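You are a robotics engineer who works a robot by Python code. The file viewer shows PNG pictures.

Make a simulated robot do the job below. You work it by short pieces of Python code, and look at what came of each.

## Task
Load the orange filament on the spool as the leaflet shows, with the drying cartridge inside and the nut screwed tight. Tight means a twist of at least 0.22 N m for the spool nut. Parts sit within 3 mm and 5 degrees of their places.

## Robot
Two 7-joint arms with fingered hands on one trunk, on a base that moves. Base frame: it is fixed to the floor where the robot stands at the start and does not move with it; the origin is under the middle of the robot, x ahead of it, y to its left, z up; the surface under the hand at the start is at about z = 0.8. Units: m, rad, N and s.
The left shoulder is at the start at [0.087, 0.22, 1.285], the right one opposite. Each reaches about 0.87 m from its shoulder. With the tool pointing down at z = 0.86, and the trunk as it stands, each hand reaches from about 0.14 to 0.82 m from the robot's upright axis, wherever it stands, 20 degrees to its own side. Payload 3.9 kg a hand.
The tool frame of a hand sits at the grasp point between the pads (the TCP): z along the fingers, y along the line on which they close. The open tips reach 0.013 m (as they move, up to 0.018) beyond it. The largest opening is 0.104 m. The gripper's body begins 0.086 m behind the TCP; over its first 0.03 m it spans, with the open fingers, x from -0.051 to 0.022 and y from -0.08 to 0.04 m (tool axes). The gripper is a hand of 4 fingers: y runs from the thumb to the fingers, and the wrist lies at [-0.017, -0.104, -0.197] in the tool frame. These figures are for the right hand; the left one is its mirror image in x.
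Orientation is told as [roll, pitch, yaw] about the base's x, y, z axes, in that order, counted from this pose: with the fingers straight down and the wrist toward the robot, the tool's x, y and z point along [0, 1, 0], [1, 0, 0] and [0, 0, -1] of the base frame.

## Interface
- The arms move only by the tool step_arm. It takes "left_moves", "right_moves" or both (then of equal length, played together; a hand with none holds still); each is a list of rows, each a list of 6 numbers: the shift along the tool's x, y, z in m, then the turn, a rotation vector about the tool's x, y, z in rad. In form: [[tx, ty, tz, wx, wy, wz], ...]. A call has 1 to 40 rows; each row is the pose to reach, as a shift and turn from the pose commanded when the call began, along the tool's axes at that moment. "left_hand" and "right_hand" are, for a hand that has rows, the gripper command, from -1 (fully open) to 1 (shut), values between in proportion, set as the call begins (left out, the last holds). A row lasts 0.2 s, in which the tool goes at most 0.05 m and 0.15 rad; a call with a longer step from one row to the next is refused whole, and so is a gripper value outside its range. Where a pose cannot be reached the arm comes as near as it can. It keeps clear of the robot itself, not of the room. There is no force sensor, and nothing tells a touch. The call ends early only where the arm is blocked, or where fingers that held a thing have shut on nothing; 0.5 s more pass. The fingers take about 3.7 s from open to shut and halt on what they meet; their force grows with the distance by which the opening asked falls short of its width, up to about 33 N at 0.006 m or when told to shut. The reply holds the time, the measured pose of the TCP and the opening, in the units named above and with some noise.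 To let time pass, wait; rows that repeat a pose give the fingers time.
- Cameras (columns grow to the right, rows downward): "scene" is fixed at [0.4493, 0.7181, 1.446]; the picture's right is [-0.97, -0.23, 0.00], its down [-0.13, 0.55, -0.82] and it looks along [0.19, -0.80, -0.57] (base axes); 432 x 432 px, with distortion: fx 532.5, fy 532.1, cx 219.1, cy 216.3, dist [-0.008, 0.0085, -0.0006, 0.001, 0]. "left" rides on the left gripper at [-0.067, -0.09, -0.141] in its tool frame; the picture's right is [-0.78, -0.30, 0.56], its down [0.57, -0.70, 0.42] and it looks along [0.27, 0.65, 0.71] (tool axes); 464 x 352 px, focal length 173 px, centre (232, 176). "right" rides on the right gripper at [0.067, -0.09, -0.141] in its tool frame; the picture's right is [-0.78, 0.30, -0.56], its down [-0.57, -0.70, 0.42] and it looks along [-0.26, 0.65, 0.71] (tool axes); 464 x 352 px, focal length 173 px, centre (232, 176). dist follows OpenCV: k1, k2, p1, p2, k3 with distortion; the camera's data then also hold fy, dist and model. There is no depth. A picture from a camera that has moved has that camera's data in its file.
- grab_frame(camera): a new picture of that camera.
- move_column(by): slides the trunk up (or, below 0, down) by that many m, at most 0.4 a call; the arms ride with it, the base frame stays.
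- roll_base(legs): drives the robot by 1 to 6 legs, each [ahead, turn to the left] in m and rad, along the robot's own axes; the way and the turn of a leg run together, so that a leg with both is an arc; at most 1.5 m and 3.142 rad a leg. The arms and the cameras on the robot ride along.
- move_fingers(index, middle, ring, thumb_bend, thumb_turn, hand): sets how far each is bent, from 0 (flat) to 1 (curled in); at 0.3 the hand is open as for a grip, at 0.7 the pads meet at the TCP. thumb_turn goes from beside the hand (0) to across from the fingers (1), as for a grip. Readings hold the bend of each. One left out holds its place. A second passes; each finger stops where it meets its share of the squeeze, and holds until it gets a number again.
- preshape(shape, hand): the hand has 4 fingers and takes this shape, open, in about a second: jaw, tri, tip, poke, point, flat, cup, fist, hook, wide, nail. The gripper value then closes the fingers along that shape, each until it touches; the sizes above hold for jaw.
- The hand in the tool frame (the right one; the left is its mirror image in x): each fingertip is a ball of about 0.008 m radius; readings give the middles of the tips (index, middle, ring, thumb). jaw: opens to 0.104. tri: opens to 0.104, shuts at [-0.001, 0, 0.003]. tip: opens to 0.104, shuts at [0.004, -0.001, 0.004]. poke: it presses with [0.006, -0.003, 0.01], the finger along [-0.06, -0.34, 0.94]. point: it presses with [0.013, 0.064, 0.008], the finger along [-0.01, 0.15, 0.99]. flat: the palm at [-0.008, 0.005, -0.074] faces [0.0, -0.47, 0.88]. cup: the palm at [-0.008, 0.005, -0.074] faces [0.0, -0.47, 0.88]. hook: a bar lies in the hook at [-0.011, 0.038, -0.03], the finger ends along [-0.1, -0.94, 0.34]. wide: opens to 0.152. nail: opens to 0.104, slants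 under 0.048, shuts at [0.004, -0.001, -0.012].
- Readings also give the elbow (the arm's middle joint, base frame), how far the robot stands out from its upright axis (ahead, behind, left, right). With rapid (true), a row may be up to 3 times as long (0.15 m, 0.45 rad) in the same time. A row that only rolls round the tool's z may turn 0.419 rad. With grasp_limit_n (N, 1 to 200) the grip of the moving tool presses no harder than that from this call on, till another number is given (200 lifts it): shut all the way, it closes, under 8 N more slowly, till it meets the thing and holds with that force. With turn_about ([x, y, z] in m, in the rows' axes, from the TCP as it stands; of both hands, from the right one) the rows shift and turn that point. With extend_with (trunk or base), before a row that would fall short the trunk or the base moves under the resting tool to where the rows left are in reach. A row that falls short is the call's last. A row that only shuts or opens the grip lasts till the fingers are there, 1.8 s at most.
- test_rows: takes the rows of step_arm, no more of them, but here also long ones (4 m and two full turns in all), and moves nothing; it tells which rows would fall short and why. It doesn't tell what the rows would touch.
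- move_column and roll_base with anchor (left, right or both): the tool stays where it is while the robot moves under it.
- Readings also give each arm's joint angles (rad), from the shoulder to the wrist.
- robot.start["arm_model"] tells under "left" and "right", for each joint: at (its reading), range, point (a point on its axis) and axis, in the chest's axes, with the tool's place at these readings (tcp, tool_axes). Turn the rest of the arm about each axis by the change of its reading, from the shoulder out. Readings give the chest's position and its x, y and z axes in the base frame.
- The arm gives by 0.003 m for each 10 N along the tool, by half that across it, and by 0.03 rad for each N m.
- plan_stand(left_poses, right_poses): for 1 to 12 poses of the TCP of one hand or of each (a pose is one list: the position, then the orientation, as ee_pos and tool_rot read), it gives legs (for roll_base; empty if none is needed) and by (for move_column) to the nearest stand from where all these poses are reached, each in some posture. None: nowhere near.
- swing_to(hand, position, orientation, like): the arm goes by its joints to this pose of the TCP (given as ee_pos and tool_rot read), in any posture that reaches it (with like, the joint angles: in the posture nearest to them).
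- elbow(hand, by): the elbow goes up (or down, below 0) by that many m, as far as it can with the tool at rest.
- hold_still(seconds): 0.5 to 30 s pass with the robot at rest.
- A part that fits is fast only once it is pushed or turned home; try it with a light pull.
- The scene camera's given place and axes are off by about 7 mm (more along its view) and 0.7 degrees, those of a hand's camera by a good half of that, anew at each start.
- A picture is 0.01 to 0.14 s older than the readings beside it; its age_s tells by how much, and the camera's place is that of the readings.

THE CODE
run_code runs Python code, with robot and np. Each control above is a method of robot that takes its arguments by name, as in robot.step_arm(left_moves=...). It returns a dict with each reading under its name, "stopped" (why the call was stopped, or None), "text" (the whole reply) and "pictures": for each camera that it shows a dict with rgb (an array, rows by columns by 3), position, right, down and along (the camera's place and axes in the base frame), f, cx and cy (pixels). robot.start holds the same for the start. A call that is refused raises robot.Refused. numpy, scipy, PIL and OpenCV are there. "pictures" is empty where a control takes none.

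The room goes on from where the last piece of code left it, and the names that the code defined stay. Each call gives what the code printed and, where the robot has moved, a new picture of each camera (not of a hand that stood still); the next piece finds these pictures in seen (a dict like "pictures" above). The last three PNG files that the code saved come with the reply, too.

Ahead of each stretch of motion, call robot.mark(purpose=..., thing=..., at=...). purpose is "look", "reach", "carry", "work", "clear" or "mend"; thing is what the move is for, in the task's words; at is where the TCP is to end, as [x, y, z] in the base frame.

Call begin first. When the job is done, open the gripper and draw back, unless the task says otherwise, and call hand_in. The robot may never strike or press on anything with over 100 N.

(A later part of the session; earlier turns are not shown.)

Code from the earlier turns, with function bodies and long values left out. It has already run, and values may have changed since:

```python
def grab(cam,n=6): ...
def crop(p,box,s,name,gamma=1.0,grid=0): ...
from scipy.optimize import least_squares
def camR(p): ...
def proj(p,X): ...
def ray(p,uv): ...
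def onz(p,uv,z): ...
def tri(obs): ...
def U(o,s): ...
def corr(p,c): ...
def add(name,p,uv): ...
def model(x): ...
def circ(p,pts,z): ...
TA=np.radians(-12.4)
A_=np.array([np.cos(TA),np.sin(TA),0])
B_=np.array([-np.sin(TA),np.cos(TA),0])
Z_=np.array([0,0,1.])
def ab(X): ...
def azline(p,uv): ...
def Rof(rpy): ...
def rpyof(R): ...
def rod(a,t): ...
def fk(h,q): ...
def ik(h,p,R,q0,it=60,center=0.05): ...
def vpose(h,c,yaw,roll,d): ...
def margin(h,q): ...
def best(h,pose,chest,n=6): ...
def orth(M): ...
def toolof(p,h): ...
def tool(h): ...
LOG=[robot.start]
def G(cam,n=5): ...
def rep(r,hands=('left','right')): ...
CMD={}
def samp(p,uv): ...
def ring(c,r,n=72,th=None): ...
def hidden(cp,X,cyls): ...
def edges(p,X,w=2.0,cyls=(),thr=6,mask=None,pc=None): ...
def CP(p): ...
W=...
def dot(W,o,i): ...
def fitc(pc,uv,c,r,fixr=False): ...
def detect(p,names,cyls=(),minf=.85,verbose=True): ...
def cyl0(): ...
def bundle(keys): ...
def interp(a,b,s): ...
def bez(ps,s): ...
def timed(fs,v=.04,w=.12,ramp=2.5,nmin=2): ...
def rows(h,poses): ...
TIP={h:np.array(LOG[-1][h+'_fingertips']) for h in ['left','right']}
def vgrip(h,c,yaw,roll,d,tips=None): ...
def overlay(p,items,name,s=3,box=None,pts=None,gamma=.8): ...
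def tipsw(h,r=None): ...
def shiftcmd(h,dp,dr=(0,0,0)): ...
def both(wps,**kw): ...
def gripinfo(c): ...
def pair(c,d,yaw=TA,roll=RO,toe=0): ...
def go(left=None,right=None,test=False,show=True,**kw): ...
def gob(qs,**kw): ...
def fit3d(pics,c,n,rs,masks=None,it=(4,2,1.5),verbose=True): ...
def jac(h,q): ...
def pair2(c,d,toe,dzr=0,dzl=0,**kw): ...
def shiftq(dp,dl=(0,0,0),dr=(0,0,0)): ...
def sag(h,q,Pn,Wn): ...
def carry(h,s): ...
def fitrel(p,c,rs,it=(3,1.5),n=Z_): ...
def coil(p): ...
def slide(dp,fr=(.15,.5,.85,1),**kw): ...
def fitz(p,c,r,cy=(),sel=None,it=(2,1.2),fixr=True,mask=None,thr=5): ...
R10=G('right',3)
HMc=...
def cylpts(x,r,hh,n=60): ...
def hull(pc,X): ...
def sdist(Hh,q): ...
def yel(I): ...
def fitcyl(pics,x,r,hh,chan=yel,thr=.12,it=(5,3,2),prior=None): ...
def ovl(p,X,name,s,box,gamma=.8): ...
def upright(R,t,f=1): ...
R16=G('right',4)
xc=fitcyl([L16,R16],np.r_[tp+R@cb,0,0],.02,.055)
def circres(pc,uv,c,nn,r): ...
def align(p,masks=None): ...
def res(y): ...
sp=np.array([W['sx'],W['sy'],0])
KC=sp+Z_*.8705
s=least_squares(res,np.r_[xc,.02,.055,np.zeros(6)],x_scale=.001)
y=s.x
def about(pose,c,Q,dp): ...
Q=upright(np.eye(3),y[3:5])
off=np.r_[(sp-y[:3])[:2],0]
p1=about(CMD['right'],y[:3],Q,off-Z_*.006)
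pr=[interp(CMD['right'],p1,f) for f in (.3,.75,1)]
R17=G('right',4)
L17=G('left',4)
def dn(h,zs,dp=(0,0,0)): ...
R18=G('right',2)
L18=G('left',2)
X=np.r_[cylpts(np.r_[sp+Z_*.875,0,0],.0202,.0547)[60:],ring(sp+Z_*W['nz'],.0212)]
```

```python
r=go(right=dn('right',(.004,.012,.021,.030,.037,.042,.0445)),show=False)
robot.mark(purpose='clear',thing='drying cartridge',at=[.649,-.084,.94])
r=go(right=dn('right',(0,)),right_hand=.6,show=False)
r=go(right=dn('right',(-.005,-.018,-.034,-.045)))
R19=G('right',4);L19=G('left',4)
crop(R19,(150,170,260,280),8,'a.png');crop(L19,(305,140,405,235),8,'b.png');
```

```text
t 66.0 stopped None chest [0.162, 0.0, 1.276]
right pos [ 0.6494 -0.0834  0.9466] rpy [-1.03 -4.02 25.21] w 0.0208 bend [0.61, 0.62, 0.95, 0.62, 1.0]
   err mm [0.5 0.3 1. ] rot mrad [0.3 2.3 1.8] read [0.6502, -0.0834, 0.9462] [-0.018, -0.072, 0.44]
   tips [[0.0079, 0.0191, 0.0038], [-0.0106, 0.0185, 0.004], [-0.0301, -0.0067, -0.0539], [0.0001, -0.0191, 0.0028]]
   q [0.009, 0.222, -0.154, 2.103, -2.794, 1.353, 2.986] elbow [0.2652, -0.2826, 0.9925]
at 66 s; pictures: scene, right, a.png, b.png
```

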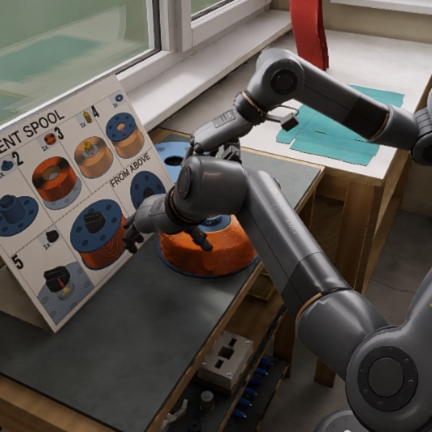

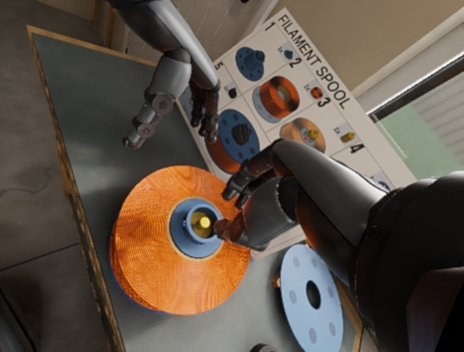

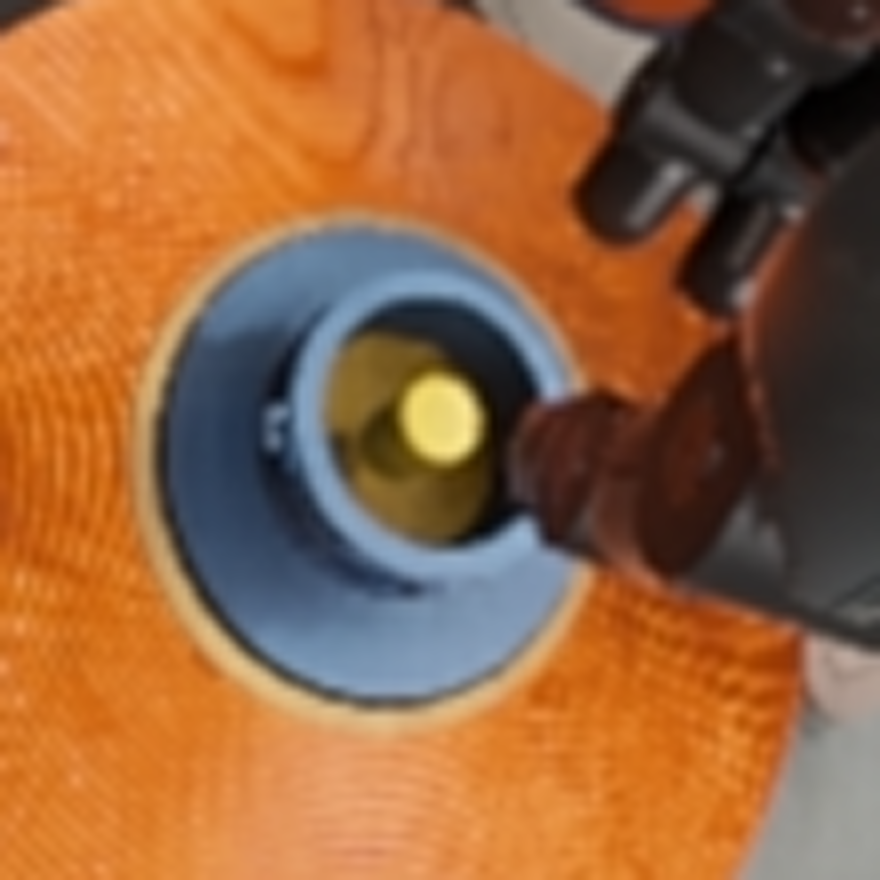

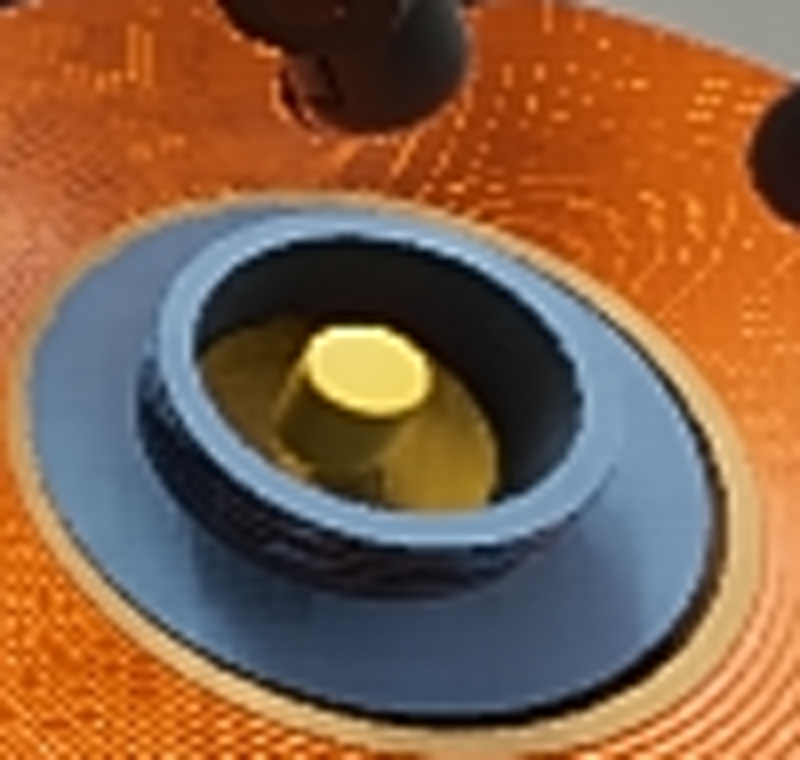

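```python
print('knob',tri([(CP(L19),U((305,140),8)(368,371)),(CP(R19),U((150,170),8)(442,418))]),'bore',tri([(CP(L19),U((305,140),8)(390,374)),(CP(R19),U((150,170),8)(435,422))]))
print(fitz(R19,sp+Z_*W['nz'],.025,fixr=False,mask=HMc,it=(1.2,1)),fitz(L19,sp+Z_*W['nz'],.025,fixr=False,it=(1.2,1)))
for p in (R10,R16,R17,R19,L19):
    for n,_,uv in detect(p,['fhole','f2','f3','f4'],verbose=True): pass
FC=np.array([W['fx'],W['fy'],W['fz']]); YF=TA+np.radians(30); RF=Rof([0,0,YF]); dF=RF[:,1]
pre=(FC-dF*.0617+Z_*.10,RF)
ch=np.array(LOG[-1]['chest position']); q0=np.array(LOG[-1]['right_joint angles'])
q1,e,el=ik('right',pre[0]-ch,RF,[.4,.8,-.6,1.8,.8,-.9,.4],center=0); print(q1,e,el+ch)
for s in np.linspace(0,1,11):
    p,R,Pj,_=fk('right',q0+(q1-q0)*s); print(ab(p+ch)[0],ab(Pj[5]+ch)[0],'leaflet a',round(.77+(p[2]+ch[2]-.807)*.555,3))
print(robot.test_rows(right_moves=rows('right',[pre]))['text'])
```

```text
knob (array([ 0.6562, -0.0808,  0.8841]), [array([-0.1, -0.4]), array([-0.3,  0.1])]) bore (array([ 0.6535, -0.0805,  0.8866]), [array([-0. , -0.1]), array([-0.,  0.])])
[ 0.6551 -0.0808  0.0256  0.2165 89.    ] [  0.6551  -0.0806   0.0256   0.1292 110.    ]
right fhole [-0.5  0.3] r 24.7 e 0.15
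right f4 [-0.2  0.5] r 10.8 e 0.14
right fhole [-0.6  2.1] r 24.7 e 0.17
right f2 [0.2 1.2] r 10.7 e 0.16
right f3 [0.3 1.6] r 10.6 e 0.15
right f4 [0.1 2.2] r 10.7 e 0.18
right fhole [-0.5  1.9] r 24.7 e 0.2
right f2 [0.1 1.3] r 10.8 e 0.21
right f3 [0.1 1.6] r 10.6 e 0.14
right f4 [0.2 2. ] r 10.5 e 0.14
right fhole [-0.3 -0.1] r 24.5 e 0.2
right f2 [ 0.4 -0.5] r 10.8 e 0.11
right f3 [ 0.3 -0.4] r 10.7 e 0.17
right f4 [ 0.1 -0.1] r 10.7 e 0.19
left f2 [ 1.2 -0. ] r 10.9 e 0.24
[ 0.229   1.1421 -0.4154  1.7854  1.0315 -0.859   0.1664] 4.525927300071631e-16 [ 0.3087 -0.4774  1.1564]
[0.6516 0.0596 0.9455] [ 0.5664 -0.0234  1.1344] leaflet a 0.847
[0.6421 0.1052 0.9886] [ 0.567  -0.0369  1.1435] leaflet a 0.871
[0.6384 0.1294 1.0445] [ 0.5741 -0.0553  1.152 ] leaflet a 0.902
[0.6522 0.1293 1.1036] [ 0.5879 -0.0772  1.159 ] leaflet a 0.935
[0.6892 0.1061 1.1517] [ 0.6073 -0.1012  1.1632] leaflet a 0.961
[0.7456 0.0643 1.1743] [ 0.6306 -0.1267  1.1639] leaflet a 0.974
[0.8078 0.0102 1.1624] [ 0.6556 -0.1531  1.1607] leaflet a 0.967
[ 0.8569 -0.0497  1.1171] [ 0.6799 -0.1805  1.154 ] leaflet a 0.942
[ 0.8767 -0.1085  1.0503] [ 0.701  -0.2085  1.1448] leaflet a 0.905
[ 0.8597 -0.1597  0.9811] [ 0.7173 -0.2369  1.1346] leaflet a 0.867
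[ 0.8099 -0.1981  0.9288] [ 0.7277 -0.2649  1.1253] leaflet a 0.838
every row is in reach
right fingertips at the last pose, as now bent (base frame): [[0.766, -0.354, 0.925], [0.771, -0.372, 0.925], [0.753, -0.398, 0.983], [0.732, -0.373, 0.926]]
at 66 s; pictures: scene
```

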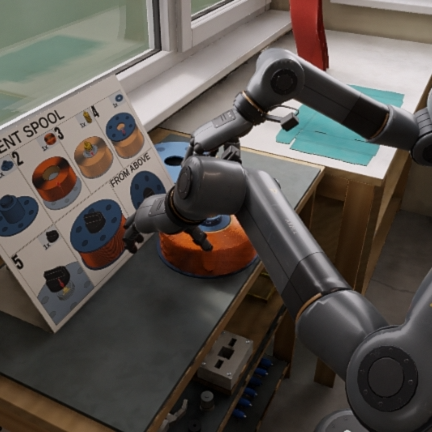

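```python
pre=(FC-dF*.0617+Z_*.04,RF); grasp=(FC-dF*.0617+Z_*(-.0015-.003+.003),RF)
pr,=timed([lambda s:bez([CMD['right'],(np.array([.68,-.25,.975]),interp(CMD['right'],pre,.5)[1]),(pre[0]+Z_*.08,RF),pre],s)],v=.04)
YP=TA+np.radians(90); RP_=Rof([0,0,YP]); place=(sp-B_*.0617+Z_*.90,RP_)
pc_,=timed([lambda s:bez([grasp,(grasp[0]+Z_*.06-A_*.02,RF),(grasp[0]+Z_*.12-A_*.2,interp(grasp,place,.3)[1]),(place[0]+Z_*.04-B_*.03,RP_),place],s)],v=.045)
go(right=pr+[grasp]+pc_,test=True)
print([ab(p)[0].round(3).tolist() for p,R in pr])
```

```text
24 every row is in reach
right fingertips at the last pose, as now bent (base frame): [[0.638, -0.12, 0.896], [0.657, -0.125, 0.896], [0.67, -0.153, 0.954], [0.638, -0.159, 0.897]]
[[0.656, 0.048, 0.947], [0.667, 0.024, 0.951], [0.684, -0.01, 0.955], [0.702, -0.044, 0.957], [0.722, -0.077, 0.957], [0.742, -0.109, 0.953], [0.764, -0.14, 0.944], [0.785, -0.168, 0.929], [0.803, -0.19, 0.904], [0.809, -0.197, 0.88], [0.81, -0.198, 0.869]]
at 66 s; pictures: scene
```

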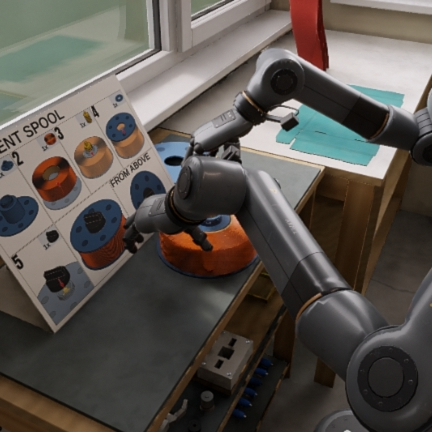

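```python
robot.mark(purpose='reach',thing='top flange of the spool',at=list(map(float,grasp[0])))
r=go(right=pr,right_hand=-.73)
R20=G('right',4);S20=G('scene',4);L20=G('left',4)
detect(R20,['fhole']+[f'f{i}' for i in range(6)])
T=tipsw('right'); Tg=T-Z_*.0415
overlay(R20,[(FC,.1),(FC,.0255)],'a.png',6,(120,120,300,310),np.r_[T,Tg[[0,1,3]]])
overlay(L20,[(FC,.1),(FC,.0255)],'b.png',9,(335,20,464,140),T)
print(np.hypot(*(T-FC)[:,:2].T),T[:,2])
```

```text
t 68.7 stopped None chest [0.1618, -0.0002, 1.2759]
right pos [ 0.7498 -0.367   0.8698] rpy [-0.25 -0.04 17.97] w 0.0897 bend [0.35, 0.36, 0.95, 0.34, 0.98]
   err mm [1.3 0.4 1. ] rot mrad [-3.9 -2.   6.4] read [0.7514, -0.3669, 0.8694] [-0.003, -0.003, 0.314]
   tips [[0.0117, 0.053, 0.0041], [-0.0109, 0.0518, 0.004], [-0.0301, -0.0067, -0.0539], [-0.0002, -0.0543, 0.0028]]
   q [0.197, 0.449, 0.309, 1.353, -2.382, 1.159, 2.45] elbow [0.3177, -0.3517, 1.0305]
right f1 [ 0.6 -0.2] r 10.9 e 0.14
right f2 [ 0.6 -0.4] r 10.9 e 0.09
right f3 [ 0.6 -0.7] r 10.9 e 0.08
[0.0141 0.0136 0.0733 0.1146] [0.8656 0.8658 0.9238 0.8669]
at 69 s; pictures: scene, right, a.png, b.png
```

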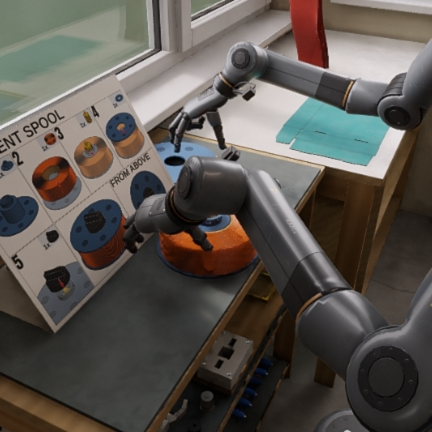

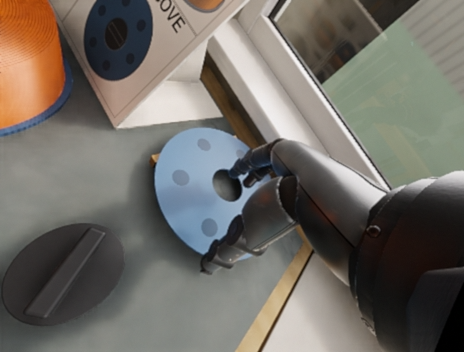

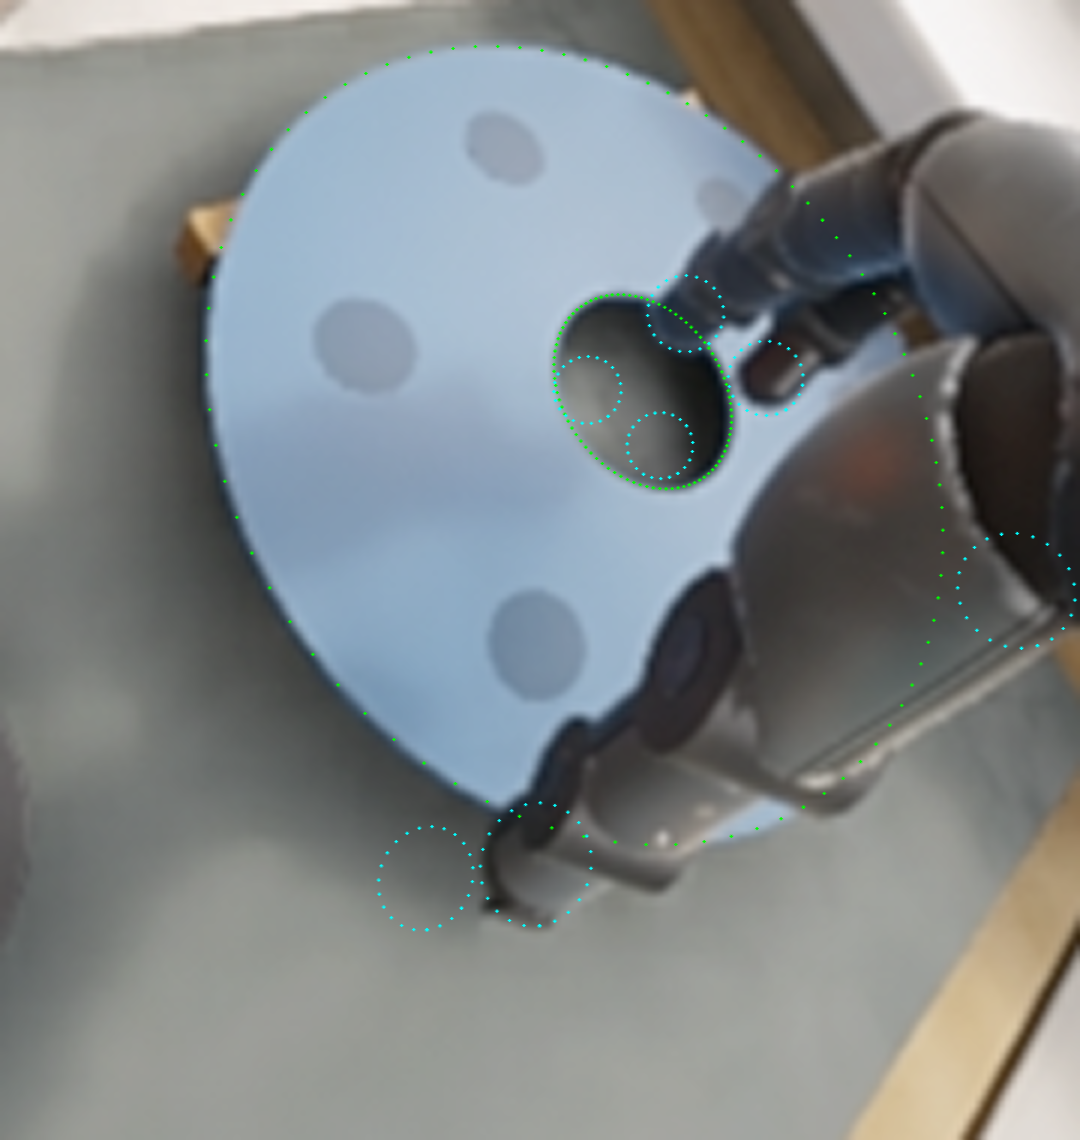

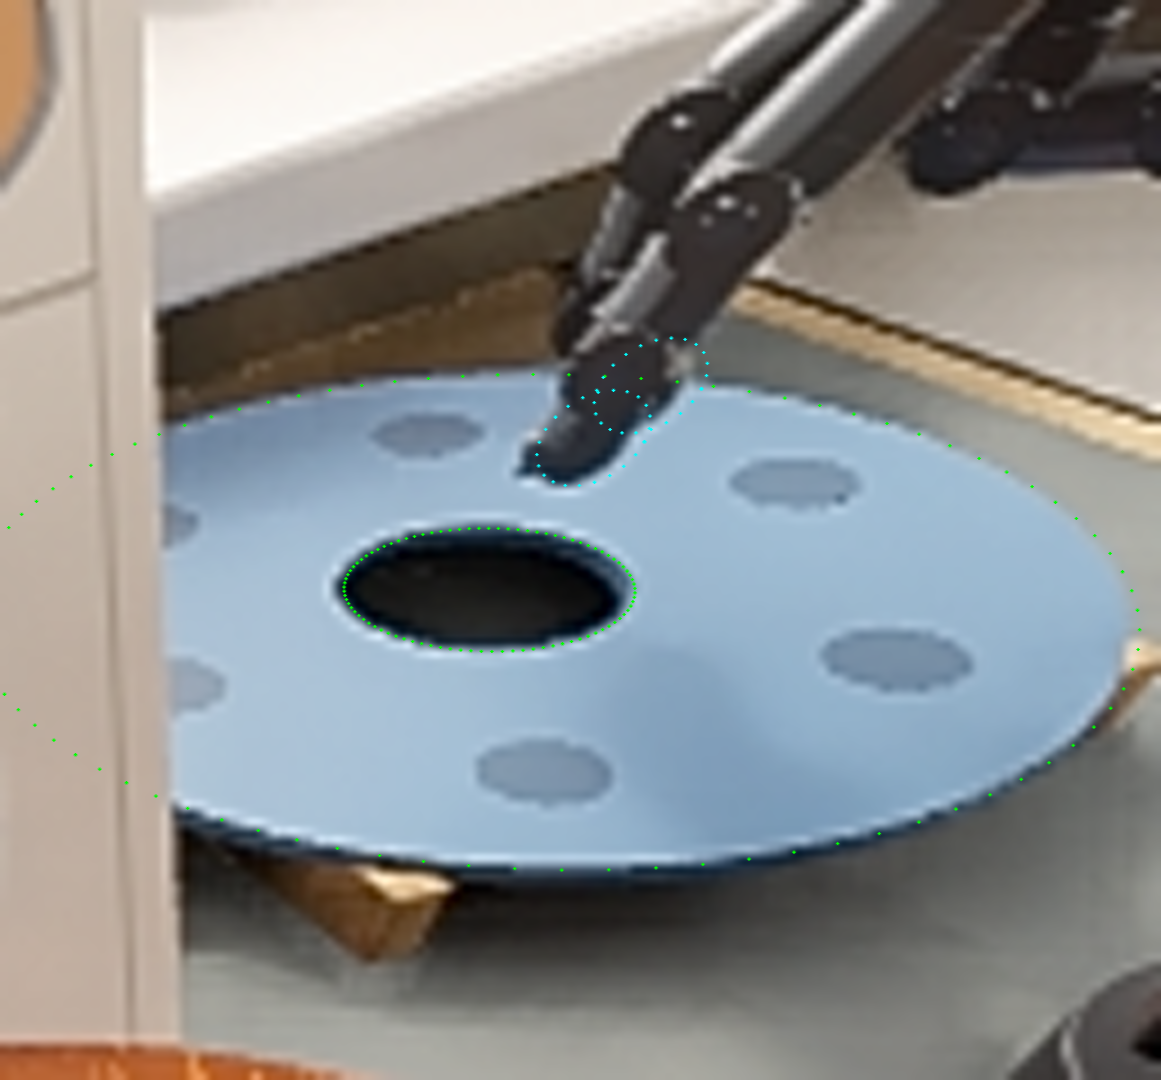

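```python
r=go(right=dn('right',(.006,.018,.030,.038,.0415),dF*.001),show=False)
r=go(right=dn('right',(0,)),right_hand=1,grasp_limit_n=10)
robot.mark(purpose='carry',thing='top flange of the spool',at=[.64,-.14,.885])
r=go(right=dn('right',(-.003,-.009,-.015,-.018)))
R21=G('right',4);S21=G('scene',4);L21=G('left',4)
HMf=[np.array([(464,165),(385,183),(285,134),(265,138),(226,162),(222,182),(240,194),(238,212),(222,228),(197,255),(200,275),(215,278),(270,262),(296,236),(345,290),(362,352),(464,352)],np.int32)]
xf=fitrel(R21,FC+Z_*.017,[.0255,.1],it=(6,4,2,1.2))
overlay(R21,[(FC+Z_*.017,.1),(FC+Z_*.017,.0255)],'a.png',6,(120,110,300,310),tipsw('right'))
overlay(L21,[(FC+Z_*.017,.1),(FC+Z_*.017,.0255)],'b.png',9,(335,20,464,140))
overlay(S21,[(FC+Z_*.017,.1),(FC+Z_*.017,.0255)],'c.png',9,(140,100,250,190))
```

```text
t 71.5 stopped None chest [0.1621, -0.0002, 1.2759]
right pos [ 0.7505 -0.3654  0.8255] rpy [ 0.   -0.04 17.68] w 0.0688 bend [0.44, 0.44, 0.98, 0.43, 0.99]
   err mm [ 1.1  1.7 -1.8] rot mrad [ 0.2 -0.6  1.3] read [0.7511, -0.3676, 0.8258] [0.0, -0.004, 0.308]
   tips [[0.011, 0.0414, 0.0035], [-0.0106, 0.0421, 0.0038], [-0.03, -0.0071, -0.0593], [0.0003, -0.0442, 0.0032]]
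   q [0.195, 0.417, 0.297, 1.25, -2.377, 1.065, 2.386] elbow [0.3187, -0.3463, 1.0269]
t 72.6 stopped None chest [0.1621, -0.0002, 1.2759]
right pos [ 0.751  -0.3669  0.8451] rpy [ 0.01  0.11 17.64] w 0.0686 bend [0.44, 0.44, 1.0, 0.43, 0.99]
   err mm [ 1.6  0.1 -0.2] rot mrad [-0.4  1.8  0.7] read [0.7511, -0.3663, 0.8447] [-0.003, 0.001, 0.309]
   tips [[0.011, 0.0414, 0.0035], [-0.0106, 0.0421, 0.0038], [-0.0299, -0.0047, -0.063], [0.0003, -0.0442, 0.0032]]
   q [0.197, 0.435, 0.297, 1.295, -2.381, 1.107, 2.423] elbow [0.3197, -0.3511, 1.0301]
right c [ 0.81   -0.3488  0.8459] tilt [-0.33  0.43] in tool mm [-0.6  61.69 -0.92]
at 73 s; pictures: scene, right, a.png, b.png, c.png
```

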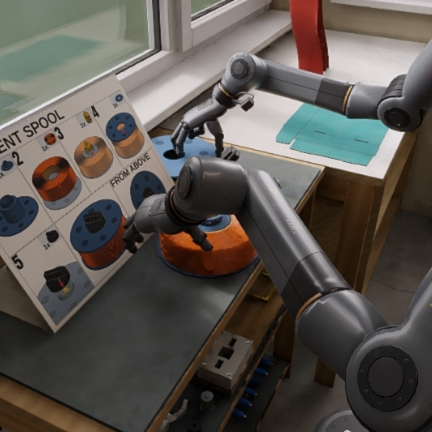

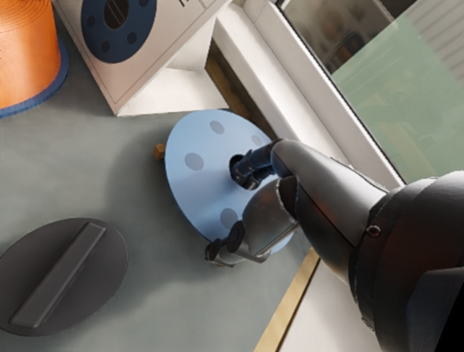

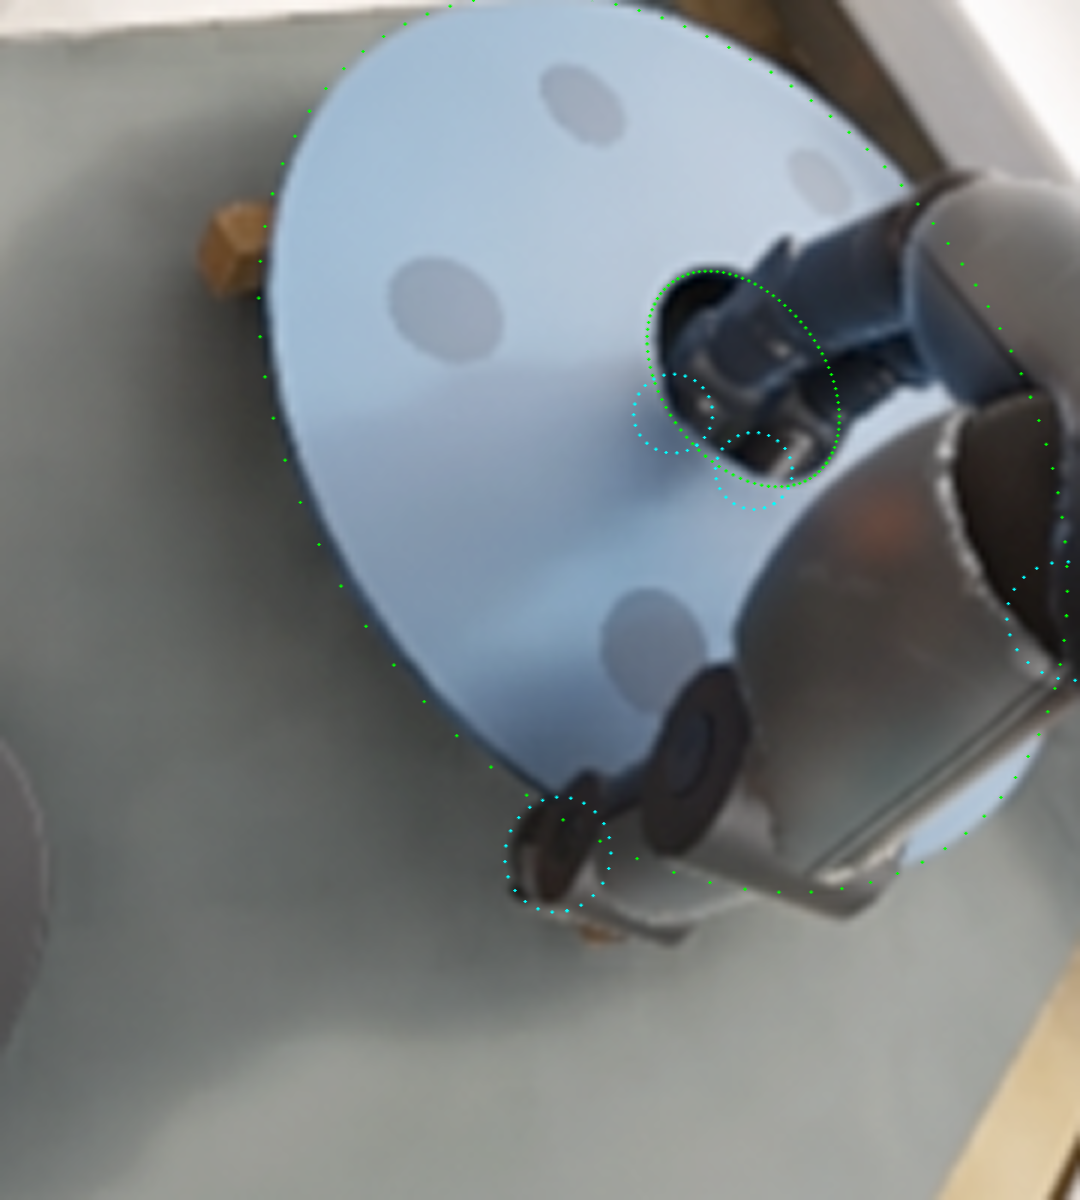

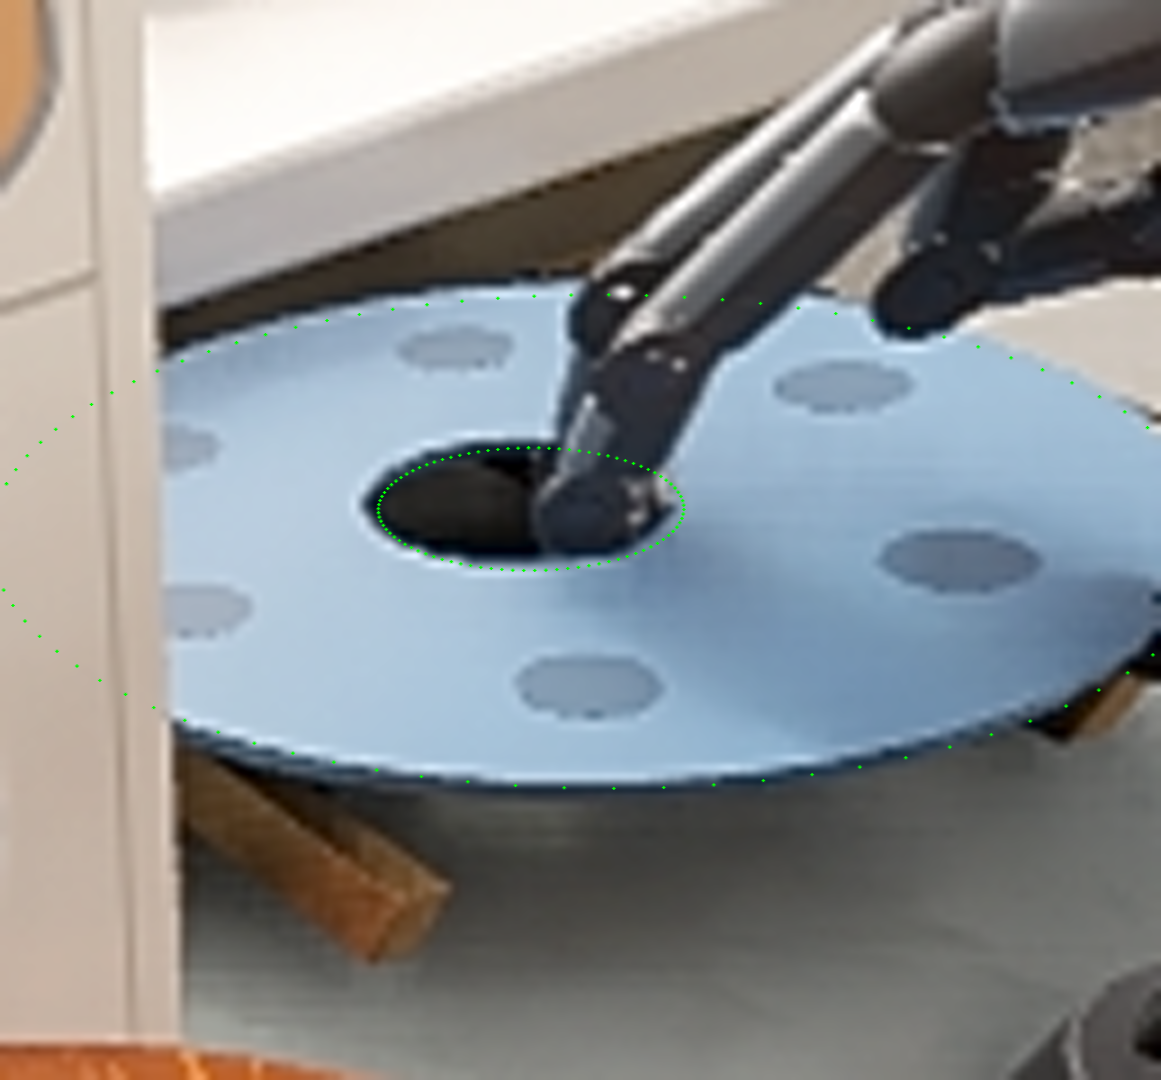

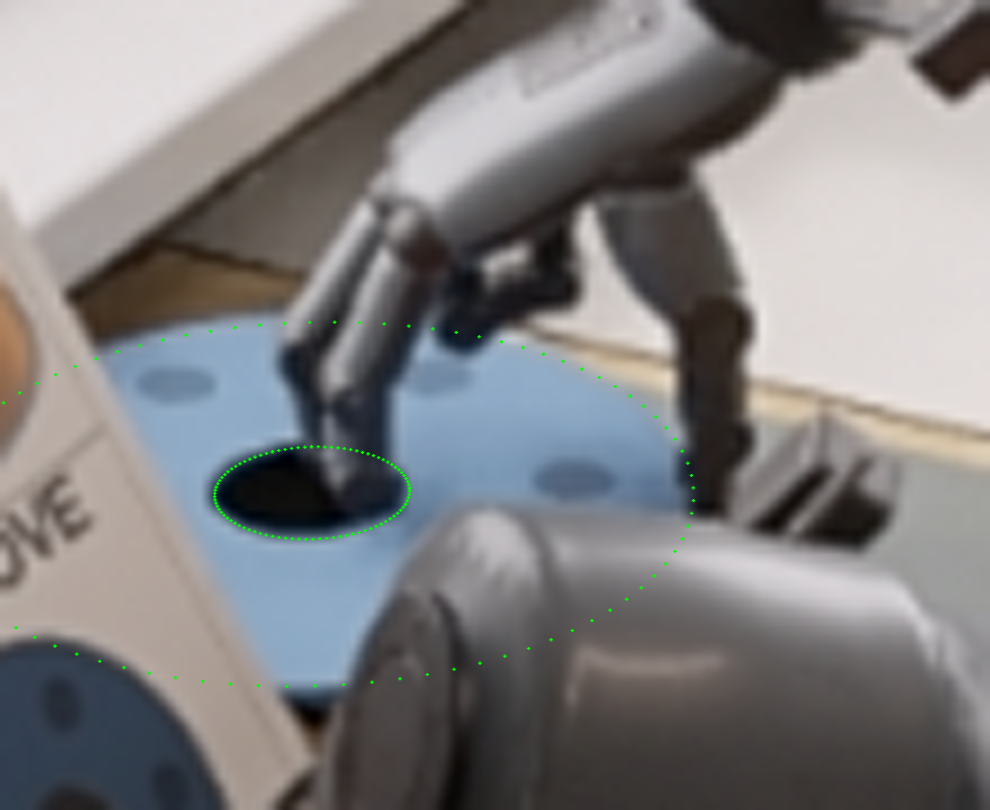

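```python
ft=np.array([-.0006,.0617,-.0015]); c0=CMD['right'][0]+RF@ft
def wp(a,b,z): return a*A_+b*B_+z*Z_
c1=sp+Z_*.9038-np.array([.001,0,0])
def Ry(f): return interp((c0,RF),(c1,RP_),f)[1]
ctl=[(c0,RF),(wp(.80,-.172,.885),RF),(wp(.70,-.19,.925),Ry(.25)),(wp(.66,-.12,.925),Ry(.7)),(c1-B_*.04+Z_*.012,RP_),(c1,RP_)]
def fr(s): c,R=bez(ctl,s); return (c-R@ft,R)
TIP['left']=np.array(LOG[-1]['left_fingertips'])
LR=np.radians(20); lpre=vgrip('left',sp+Z_*.898,TA,LR,.100)
pl,pr=timed([lambda s:interp(CMD['left'],lpre,s**3),fr],v=.032,w=.1,ramp=3)
for p,R in pr:
    c=ab(p+R@ft)[0]; print(c,'leaflet gap',round(np.hypot(c[0]-(.77+(c[2]-.807)*.555),min(c[1]+.043,0))-.1,3))
go(pl,pr,test=True)
```

```text
[ 0.8582 -0.1678  0.8505] leaflet gap 0.04
[ 0.8425 -0.1691  0.8591] leaflet gap 0.033
[ 0.8166 -0.1706  0.872 ] leaflet gap 0.028
[ 0.7861 -0.1696  0.8856] leaflet gap 0.03
[ 0.7566 -0.1637  0.8973] leaflet gap 0.036
[ 0.7338 -0.1538  0.9051] leaflet gap 0.043
[ 0.7154 -0.1405  0.9105] leaflet gap 0.049
[ 0.7001 -0.1241  0.9141] leaflet gap 0.053
[ 0.6874 -0.1044  0.9163] leaflet gap 0.056
[ 0.6768 -0.0813  0.9173] leaflet gap 0.059
[ 0.6681 -0.0541  0.917 ] leaflet gap 0.063
[ 0.6614 -0.0225  0.9153] leaflet gap 0.069
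[0.6572 0.0093 0.9125] leaflet gap 0.071
[0.6552 0.0374 0.9088] leaflet gap 0.071
[0.6546 0.0548 0.9056] leaflet gap 0.07
[0.6546 0.0619 0.9038] leaflet gap 0.069
16 every row is in reach
left fingertips at the last pose, as now bent (base frame): [[0.734, 0.005, 0.899], [0.738, 0.026, 0.89], [0.741, 0.05, 0.885], [0.618, 0.031, 0.899]]
right fingertips at the last pose, as now bent (base frame): [[0.639, -0.098, 0.898], [0.66, -0.101, 0.898], [0.669, -0.151, 0.965], [0.631, -0.183, 0.899]]
at 73 s; pictures: scene
```

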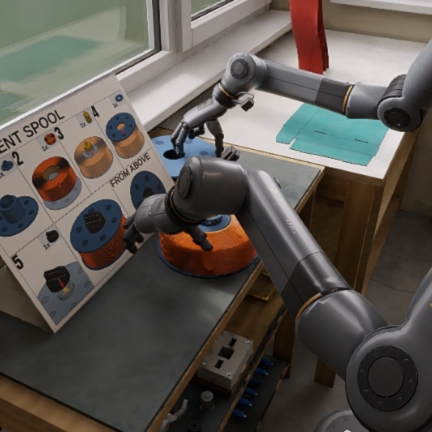

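```python
r=go(pl,pr)
R22=G('right',4);S22=G('scene',4);L22=G('left',4)
xr=fitrel(R22,c1,[.0255,.1],it=(5,3,2,1.2));xl=fitrel(L22,c1,[.0255,.1],it=(5,3,2,1.2))
T=np.r_[tipsw('left'),tipsw('right')];print(np.hypot(*(T-sp)[:,:2].T),T[:,2])
overlay(R22,[(xr[:3],.1),(xr[:3],.0255),(KC,.095)],'a.png',6,(120,80,300,290),T)
overlay(L22,[(xl[:3],.1),(xl[:3],.0255),(KC,.095),(sp+Z_*W['nz'],.021)],'b.png',5,(200,90,464,320),T)
```

```text
t 76.4 stopped None chest [0.1621, -0.0001, 1.2762]
left pos [0.6783 0.0241 0.898 ] rpy [-20.06   0.95  -6.86] w 0.0999 bend [0.3, 0.3, 0.3, 0.11, 0.97]
   err mm [2.1 0.  0.3] rot mrad [-1.   1.   6.8] read [0.6771, 0.0251, 0.898] [-0.353, 0.014, -0.121]
   tips [[-0.0116, 0.0586, 0.0029], [0.0105, 0.06, 0.0035], [0.0346, 0.0606, -0.0003], [-0.001, -0.0592, 0.001]]
   q [0.34, 0.665, -0.887, 1.993, 0.309, -1.018, 1.143] elbow [0.3494, 0.3759, 1.0574]
right pos [ 0.641  -0.1423  0.9029] rpy [-0.27  0.14 77.82] w 0.0685 bend [0.44, 0.44, 1.0, 0.43, 0.99]
   err mm [ 2.3 -2.1  0.6] rot mrad [-3.3 -4.1  3.9] read [0.6407, -0.1408, 0.9031] [-0.003, 0.002, 1.361]
   tips [[0.011, 0.0414, 0.0035], [-0.0106, 0.0421, 0.0038], [-0.0299, -0.0045, -0.063], [0.0003, -0.0442, 0.0032]]
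   q [0.169, 0.421, -0.08, 1.662, -2.105, 1.52, 1.991] elbow [0.3124, -0.3405, 1.0208]
right c [ 0.6547 -0.0826  0.9034] tilt [-0.47 -0.11] in tool mm [-0.7  61.3  -0.65]
left c [ 0.6553 -0.0819  0.9025] tilt [-1.04  0.95] in tool mm [-102.93  -10.32   32.97]
[0.1181 0.1357 0.1568 0.1152 0.0243 0.0243 0.0743 0.1077] [0.8983 0.8901 0.8854 0.8984 0.8993 0.8991 0.9661 0.8998]
at 76 s; pictures: scene, right, left, a.png, b.png
```

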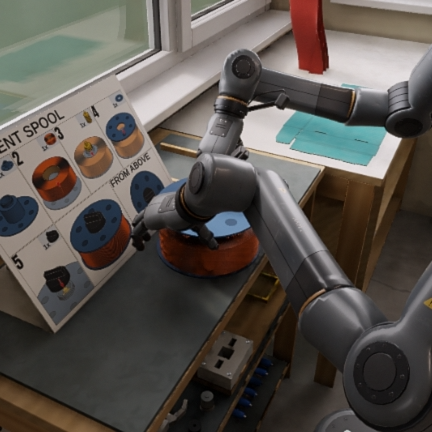

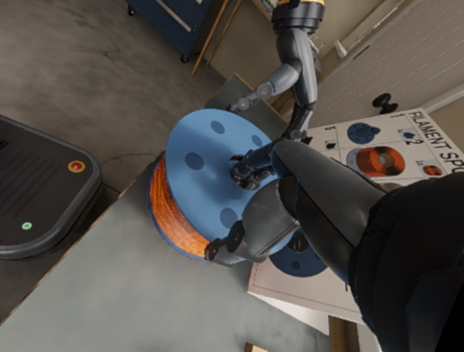

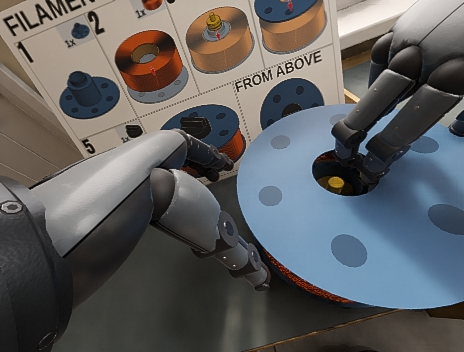

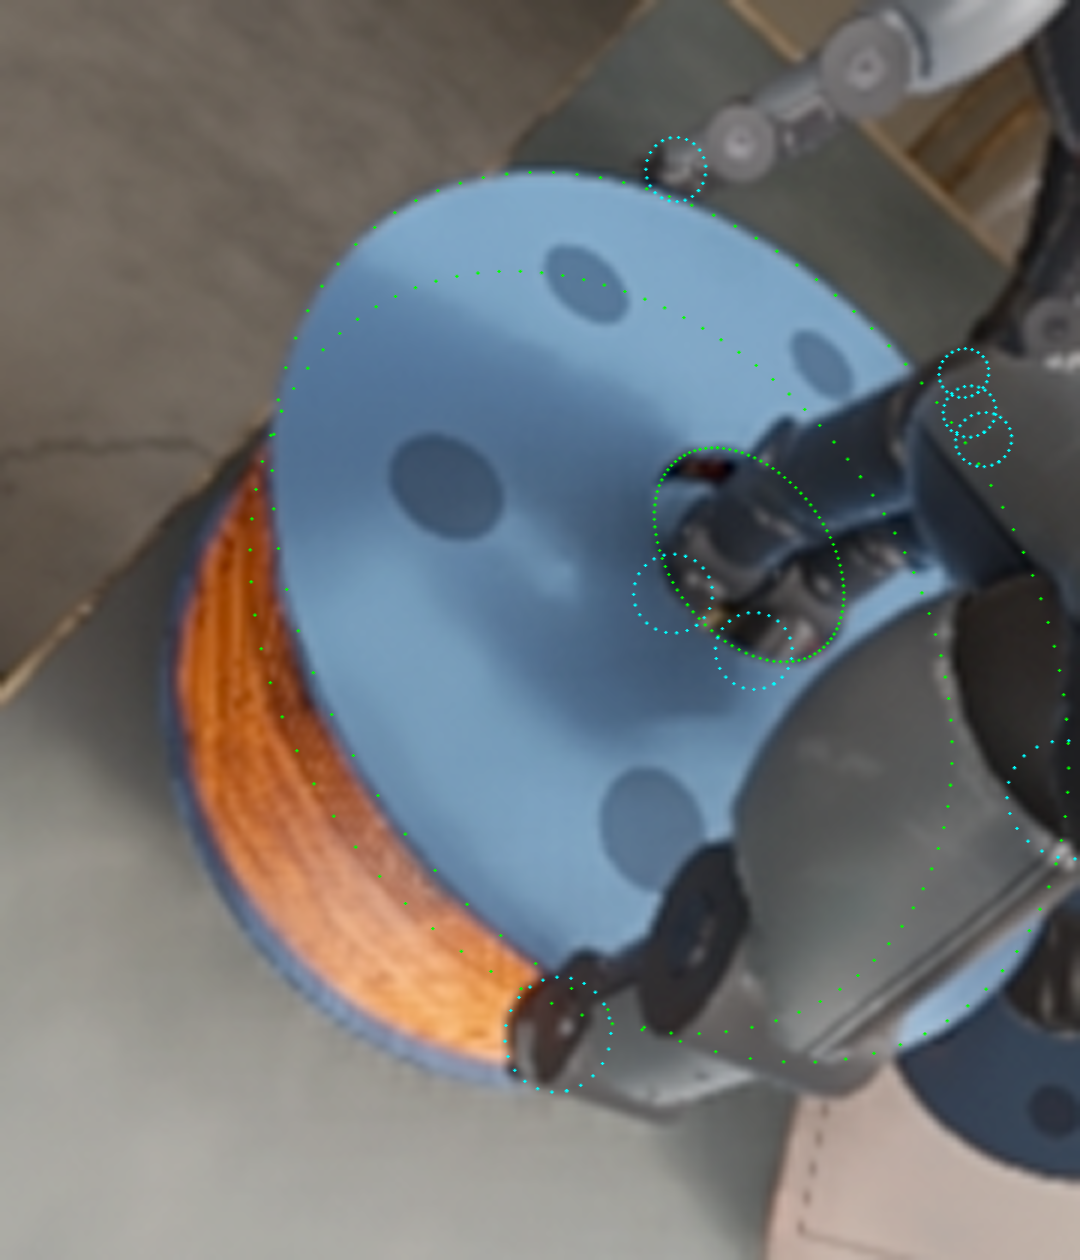

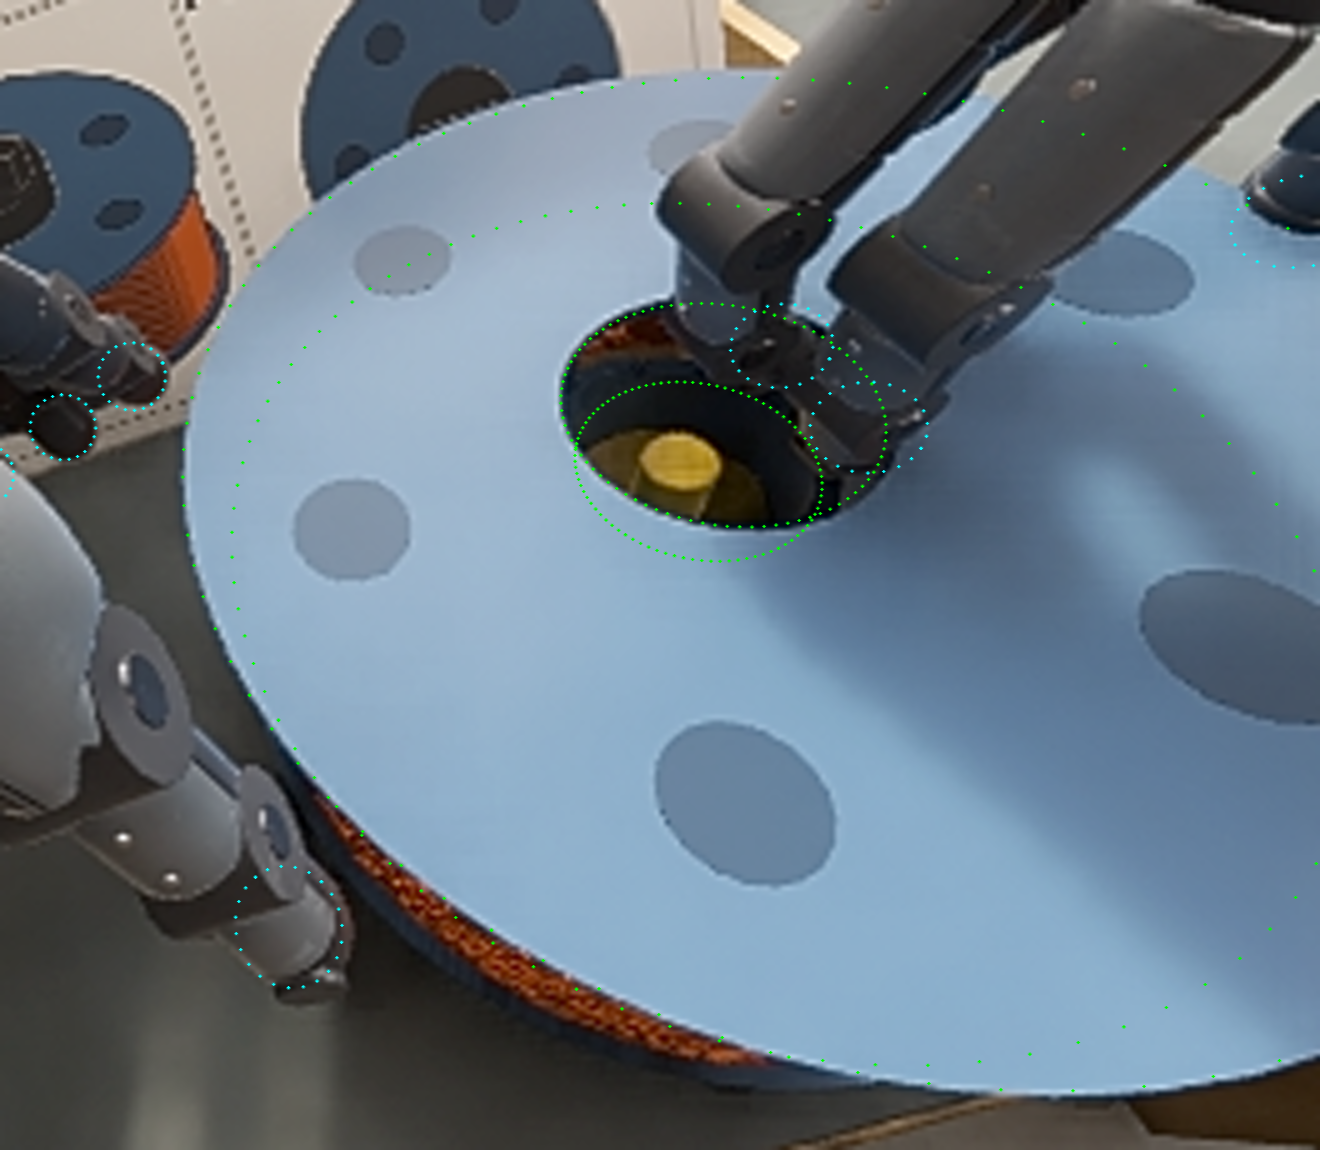

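```python
def fframe(x):
    nn=np.array([x[3],x[4],1.]);nn/=np.linalg.norm(nn);e1=np.cross([0,1,0],nn);e1/=np.linalg.norm(e1);return nn,e1,np.cross(nn,e1)
def fdots(x):
    nn,e1,e2=fframe(x);a=x[5]+np.arange(6)*np.pi/3;return x[:3]+.070*(np.outer(np.cos(a),e1)+np.outer(np.sin(a),e2))
def fitflange(p,x,it=(5,3,1.5),mask=None,verbose=True,flat=False):
    x=np.array(x,float);x0=x.copy();pc=CP(p);cp=pc['position'];t=np.linspace(0,2*np.pi,40,endpoint=False)
    for w in it:
        nn,e1,e2=fframe(x);cs=np.outer(np.cos(t),e1)+np.outer(np.sin(t),e2);ds=[];ix=[]
        for i,c in enumerate(fdots(x)):
            uv,ok=edges(p,c+.0108*cs,w,thr=3,pc=pc,mask=mask)
            if len(uv)<10: continue
            u0=proj(pc,c)[0];n=uv-u0;n/=np.linalg.norm(n,axis=1)[:,None];I1=samp(p,uv-1.5*n);I2=samp(p,uv+1.5*n)
            k=(I2[:,2]>I2[:,0]*1.08)&(I1[:,2]>I1[:,0]*1.02)&(I1[:,2]<I2[:,2])&(I1[:,2]>.6*I2[:,2])
            if k.sum()>=10: ds.append(ray(pc,uv[k]));ix+=[i]*k.sum()
        d=np.concatenate(ds);ix=np.array(ix)
        def res(y):
            nn=np.array([y[3],y[4],1.]);Q=cp+(((y[:3]-cp)@nn)/(d@nn))[:,None]*d
            return np.r_[np.linalg.norm(Q-fdots(y)[ix],axis=1)-.0109,(y-x0)[2:5]*(10 if flat else 0)]
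        s=least_squares(res,x,loss='soft_l1' if w>2 else 'cauchy',f_scale=.0003,x_scale=[.001]*3+[.01]*3,max_nfev=30);x=s.x
    if verbose: print(p['cam'],'flange',x[:3],'tilt',np.degrees(x[3:5]).round(2),'phase',np.degrees(x[5]).round(2),'med',round(np.median(np.abs(s.fun))*1000,2),np.bincount(ix,minlength=6))
    return x
xf=fitflange(L22,np.r_[xr[:3],0,0,W['fa']]);fitflange(R22,xf)
def toed(pose,h,t,dp):
    p,R=pose;m=p+R@((TIP[h][0]+TIP[h][3])/2);return about(pose,m,rod(Z_,t*(1 if h=='left' else -1)),dp)
lt=toed(CMD['left'],'left',-.025,-B_*.0166-A_*.0015); rt=(CMD['right'][0]+B_*.0045-A_*.0018,CMD['right'][1])
pl=[interp(CMD['left'],lt,f) for f in (.2,.5,.72,.88,1)];pr=[interp(CMD['right'],rt,f) for f in (.1,.25,.4,.7,1)]
r=go(pl,pr)
R23=G('right',3);L23=G('left',3)
xf=fitflange(L23,xf);fitflange(R23,xf)
T=np.r_[tipsw('left'),tipsw('right')];print(np.hypot(*(T-xf[:3])[:,:2].T),T[:,2])
```

```text
left flange [ 0.6547 -0.0821  0.9036] tilt [-0.78  0.52] phase 17.86 med 0.09 [40 40 40 26 24 20]
right flange [ 0.6547 -0.0827  0.9042] tilt [-0.52  0.64] phase 17.78 med 0.14 [ 0 24 40 40 24  0]
t 77.9 stopped None chest [0.1621, -0.0002, 1.2762]
left pos [0.674  0.0101 0.8969] rpy [-19.79   1.01  -8.32] w 0.0969 bend [0.3, 0.3, 0.3, 0.35, 0.99]
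   err mm [ 2.7  2.  -0.8] rot mrad [4.  1.5 6.3] read [0.6737, 0.0099, 0.8977] [-0.348, 0.018, -0.143]
   tips [[-0.0116, 0.0586, 0.0029], [0.0105, 0.06, 0.0035], [0.0346, 0.0606, -0.0003], [0.0007, -0.0601, -0.0002]]
   q [0.356, 0.637, -0.906, 1.983, 0.3, -1.03, 1.136] elbow [0.3565, 0.3669, 1.0563]
right pos [ 0.64   -0.1368  0.9024] rpy [-0.27  0.22 77.84] w 0.0676 bend [0.45, 0.45, 1.0, 0.43, 0.99]
   err mm [ 2.  -1.4  0.1] rot mrad [-4.8 -3.7  4.2] read [0.6391, -0.1359, 0.9014] [-0.004, 0.001, 1.358]
   tips [[0.0098, 0.0407, 0.0039], [-0.0108, 0.0399, 0.0041], [-0.0299, -0.0045, -0.063], [0.0013, -0.0447, 0.0031]]
   q [0.168, 0.417, -0.087, 1.667, -2.112, 1.515, 2.0] elbow [0.3099, -0.337, 1.0221]
left flange [ 0.6526 -0.0801  0.9018] tilt [-0.53  0.64] phase 17.48 med 0.09 [40 40 40 38 31 16]
right flange [ 0.6536 -0.0787  0.9036] tilt [-0.49  0.8 ] phase 17.43 med 0.11 [ 0 23 40 40 24  0]
[0.1046 0.1219 0.1427 0.1069 0.0202 0.021  0.0689 0.1028] [0.8968 0.8888 0.8842 0.8977 0.8982 0.8981 0.9655 0.8994]
at 79 s; pictures: scene, right, left
```

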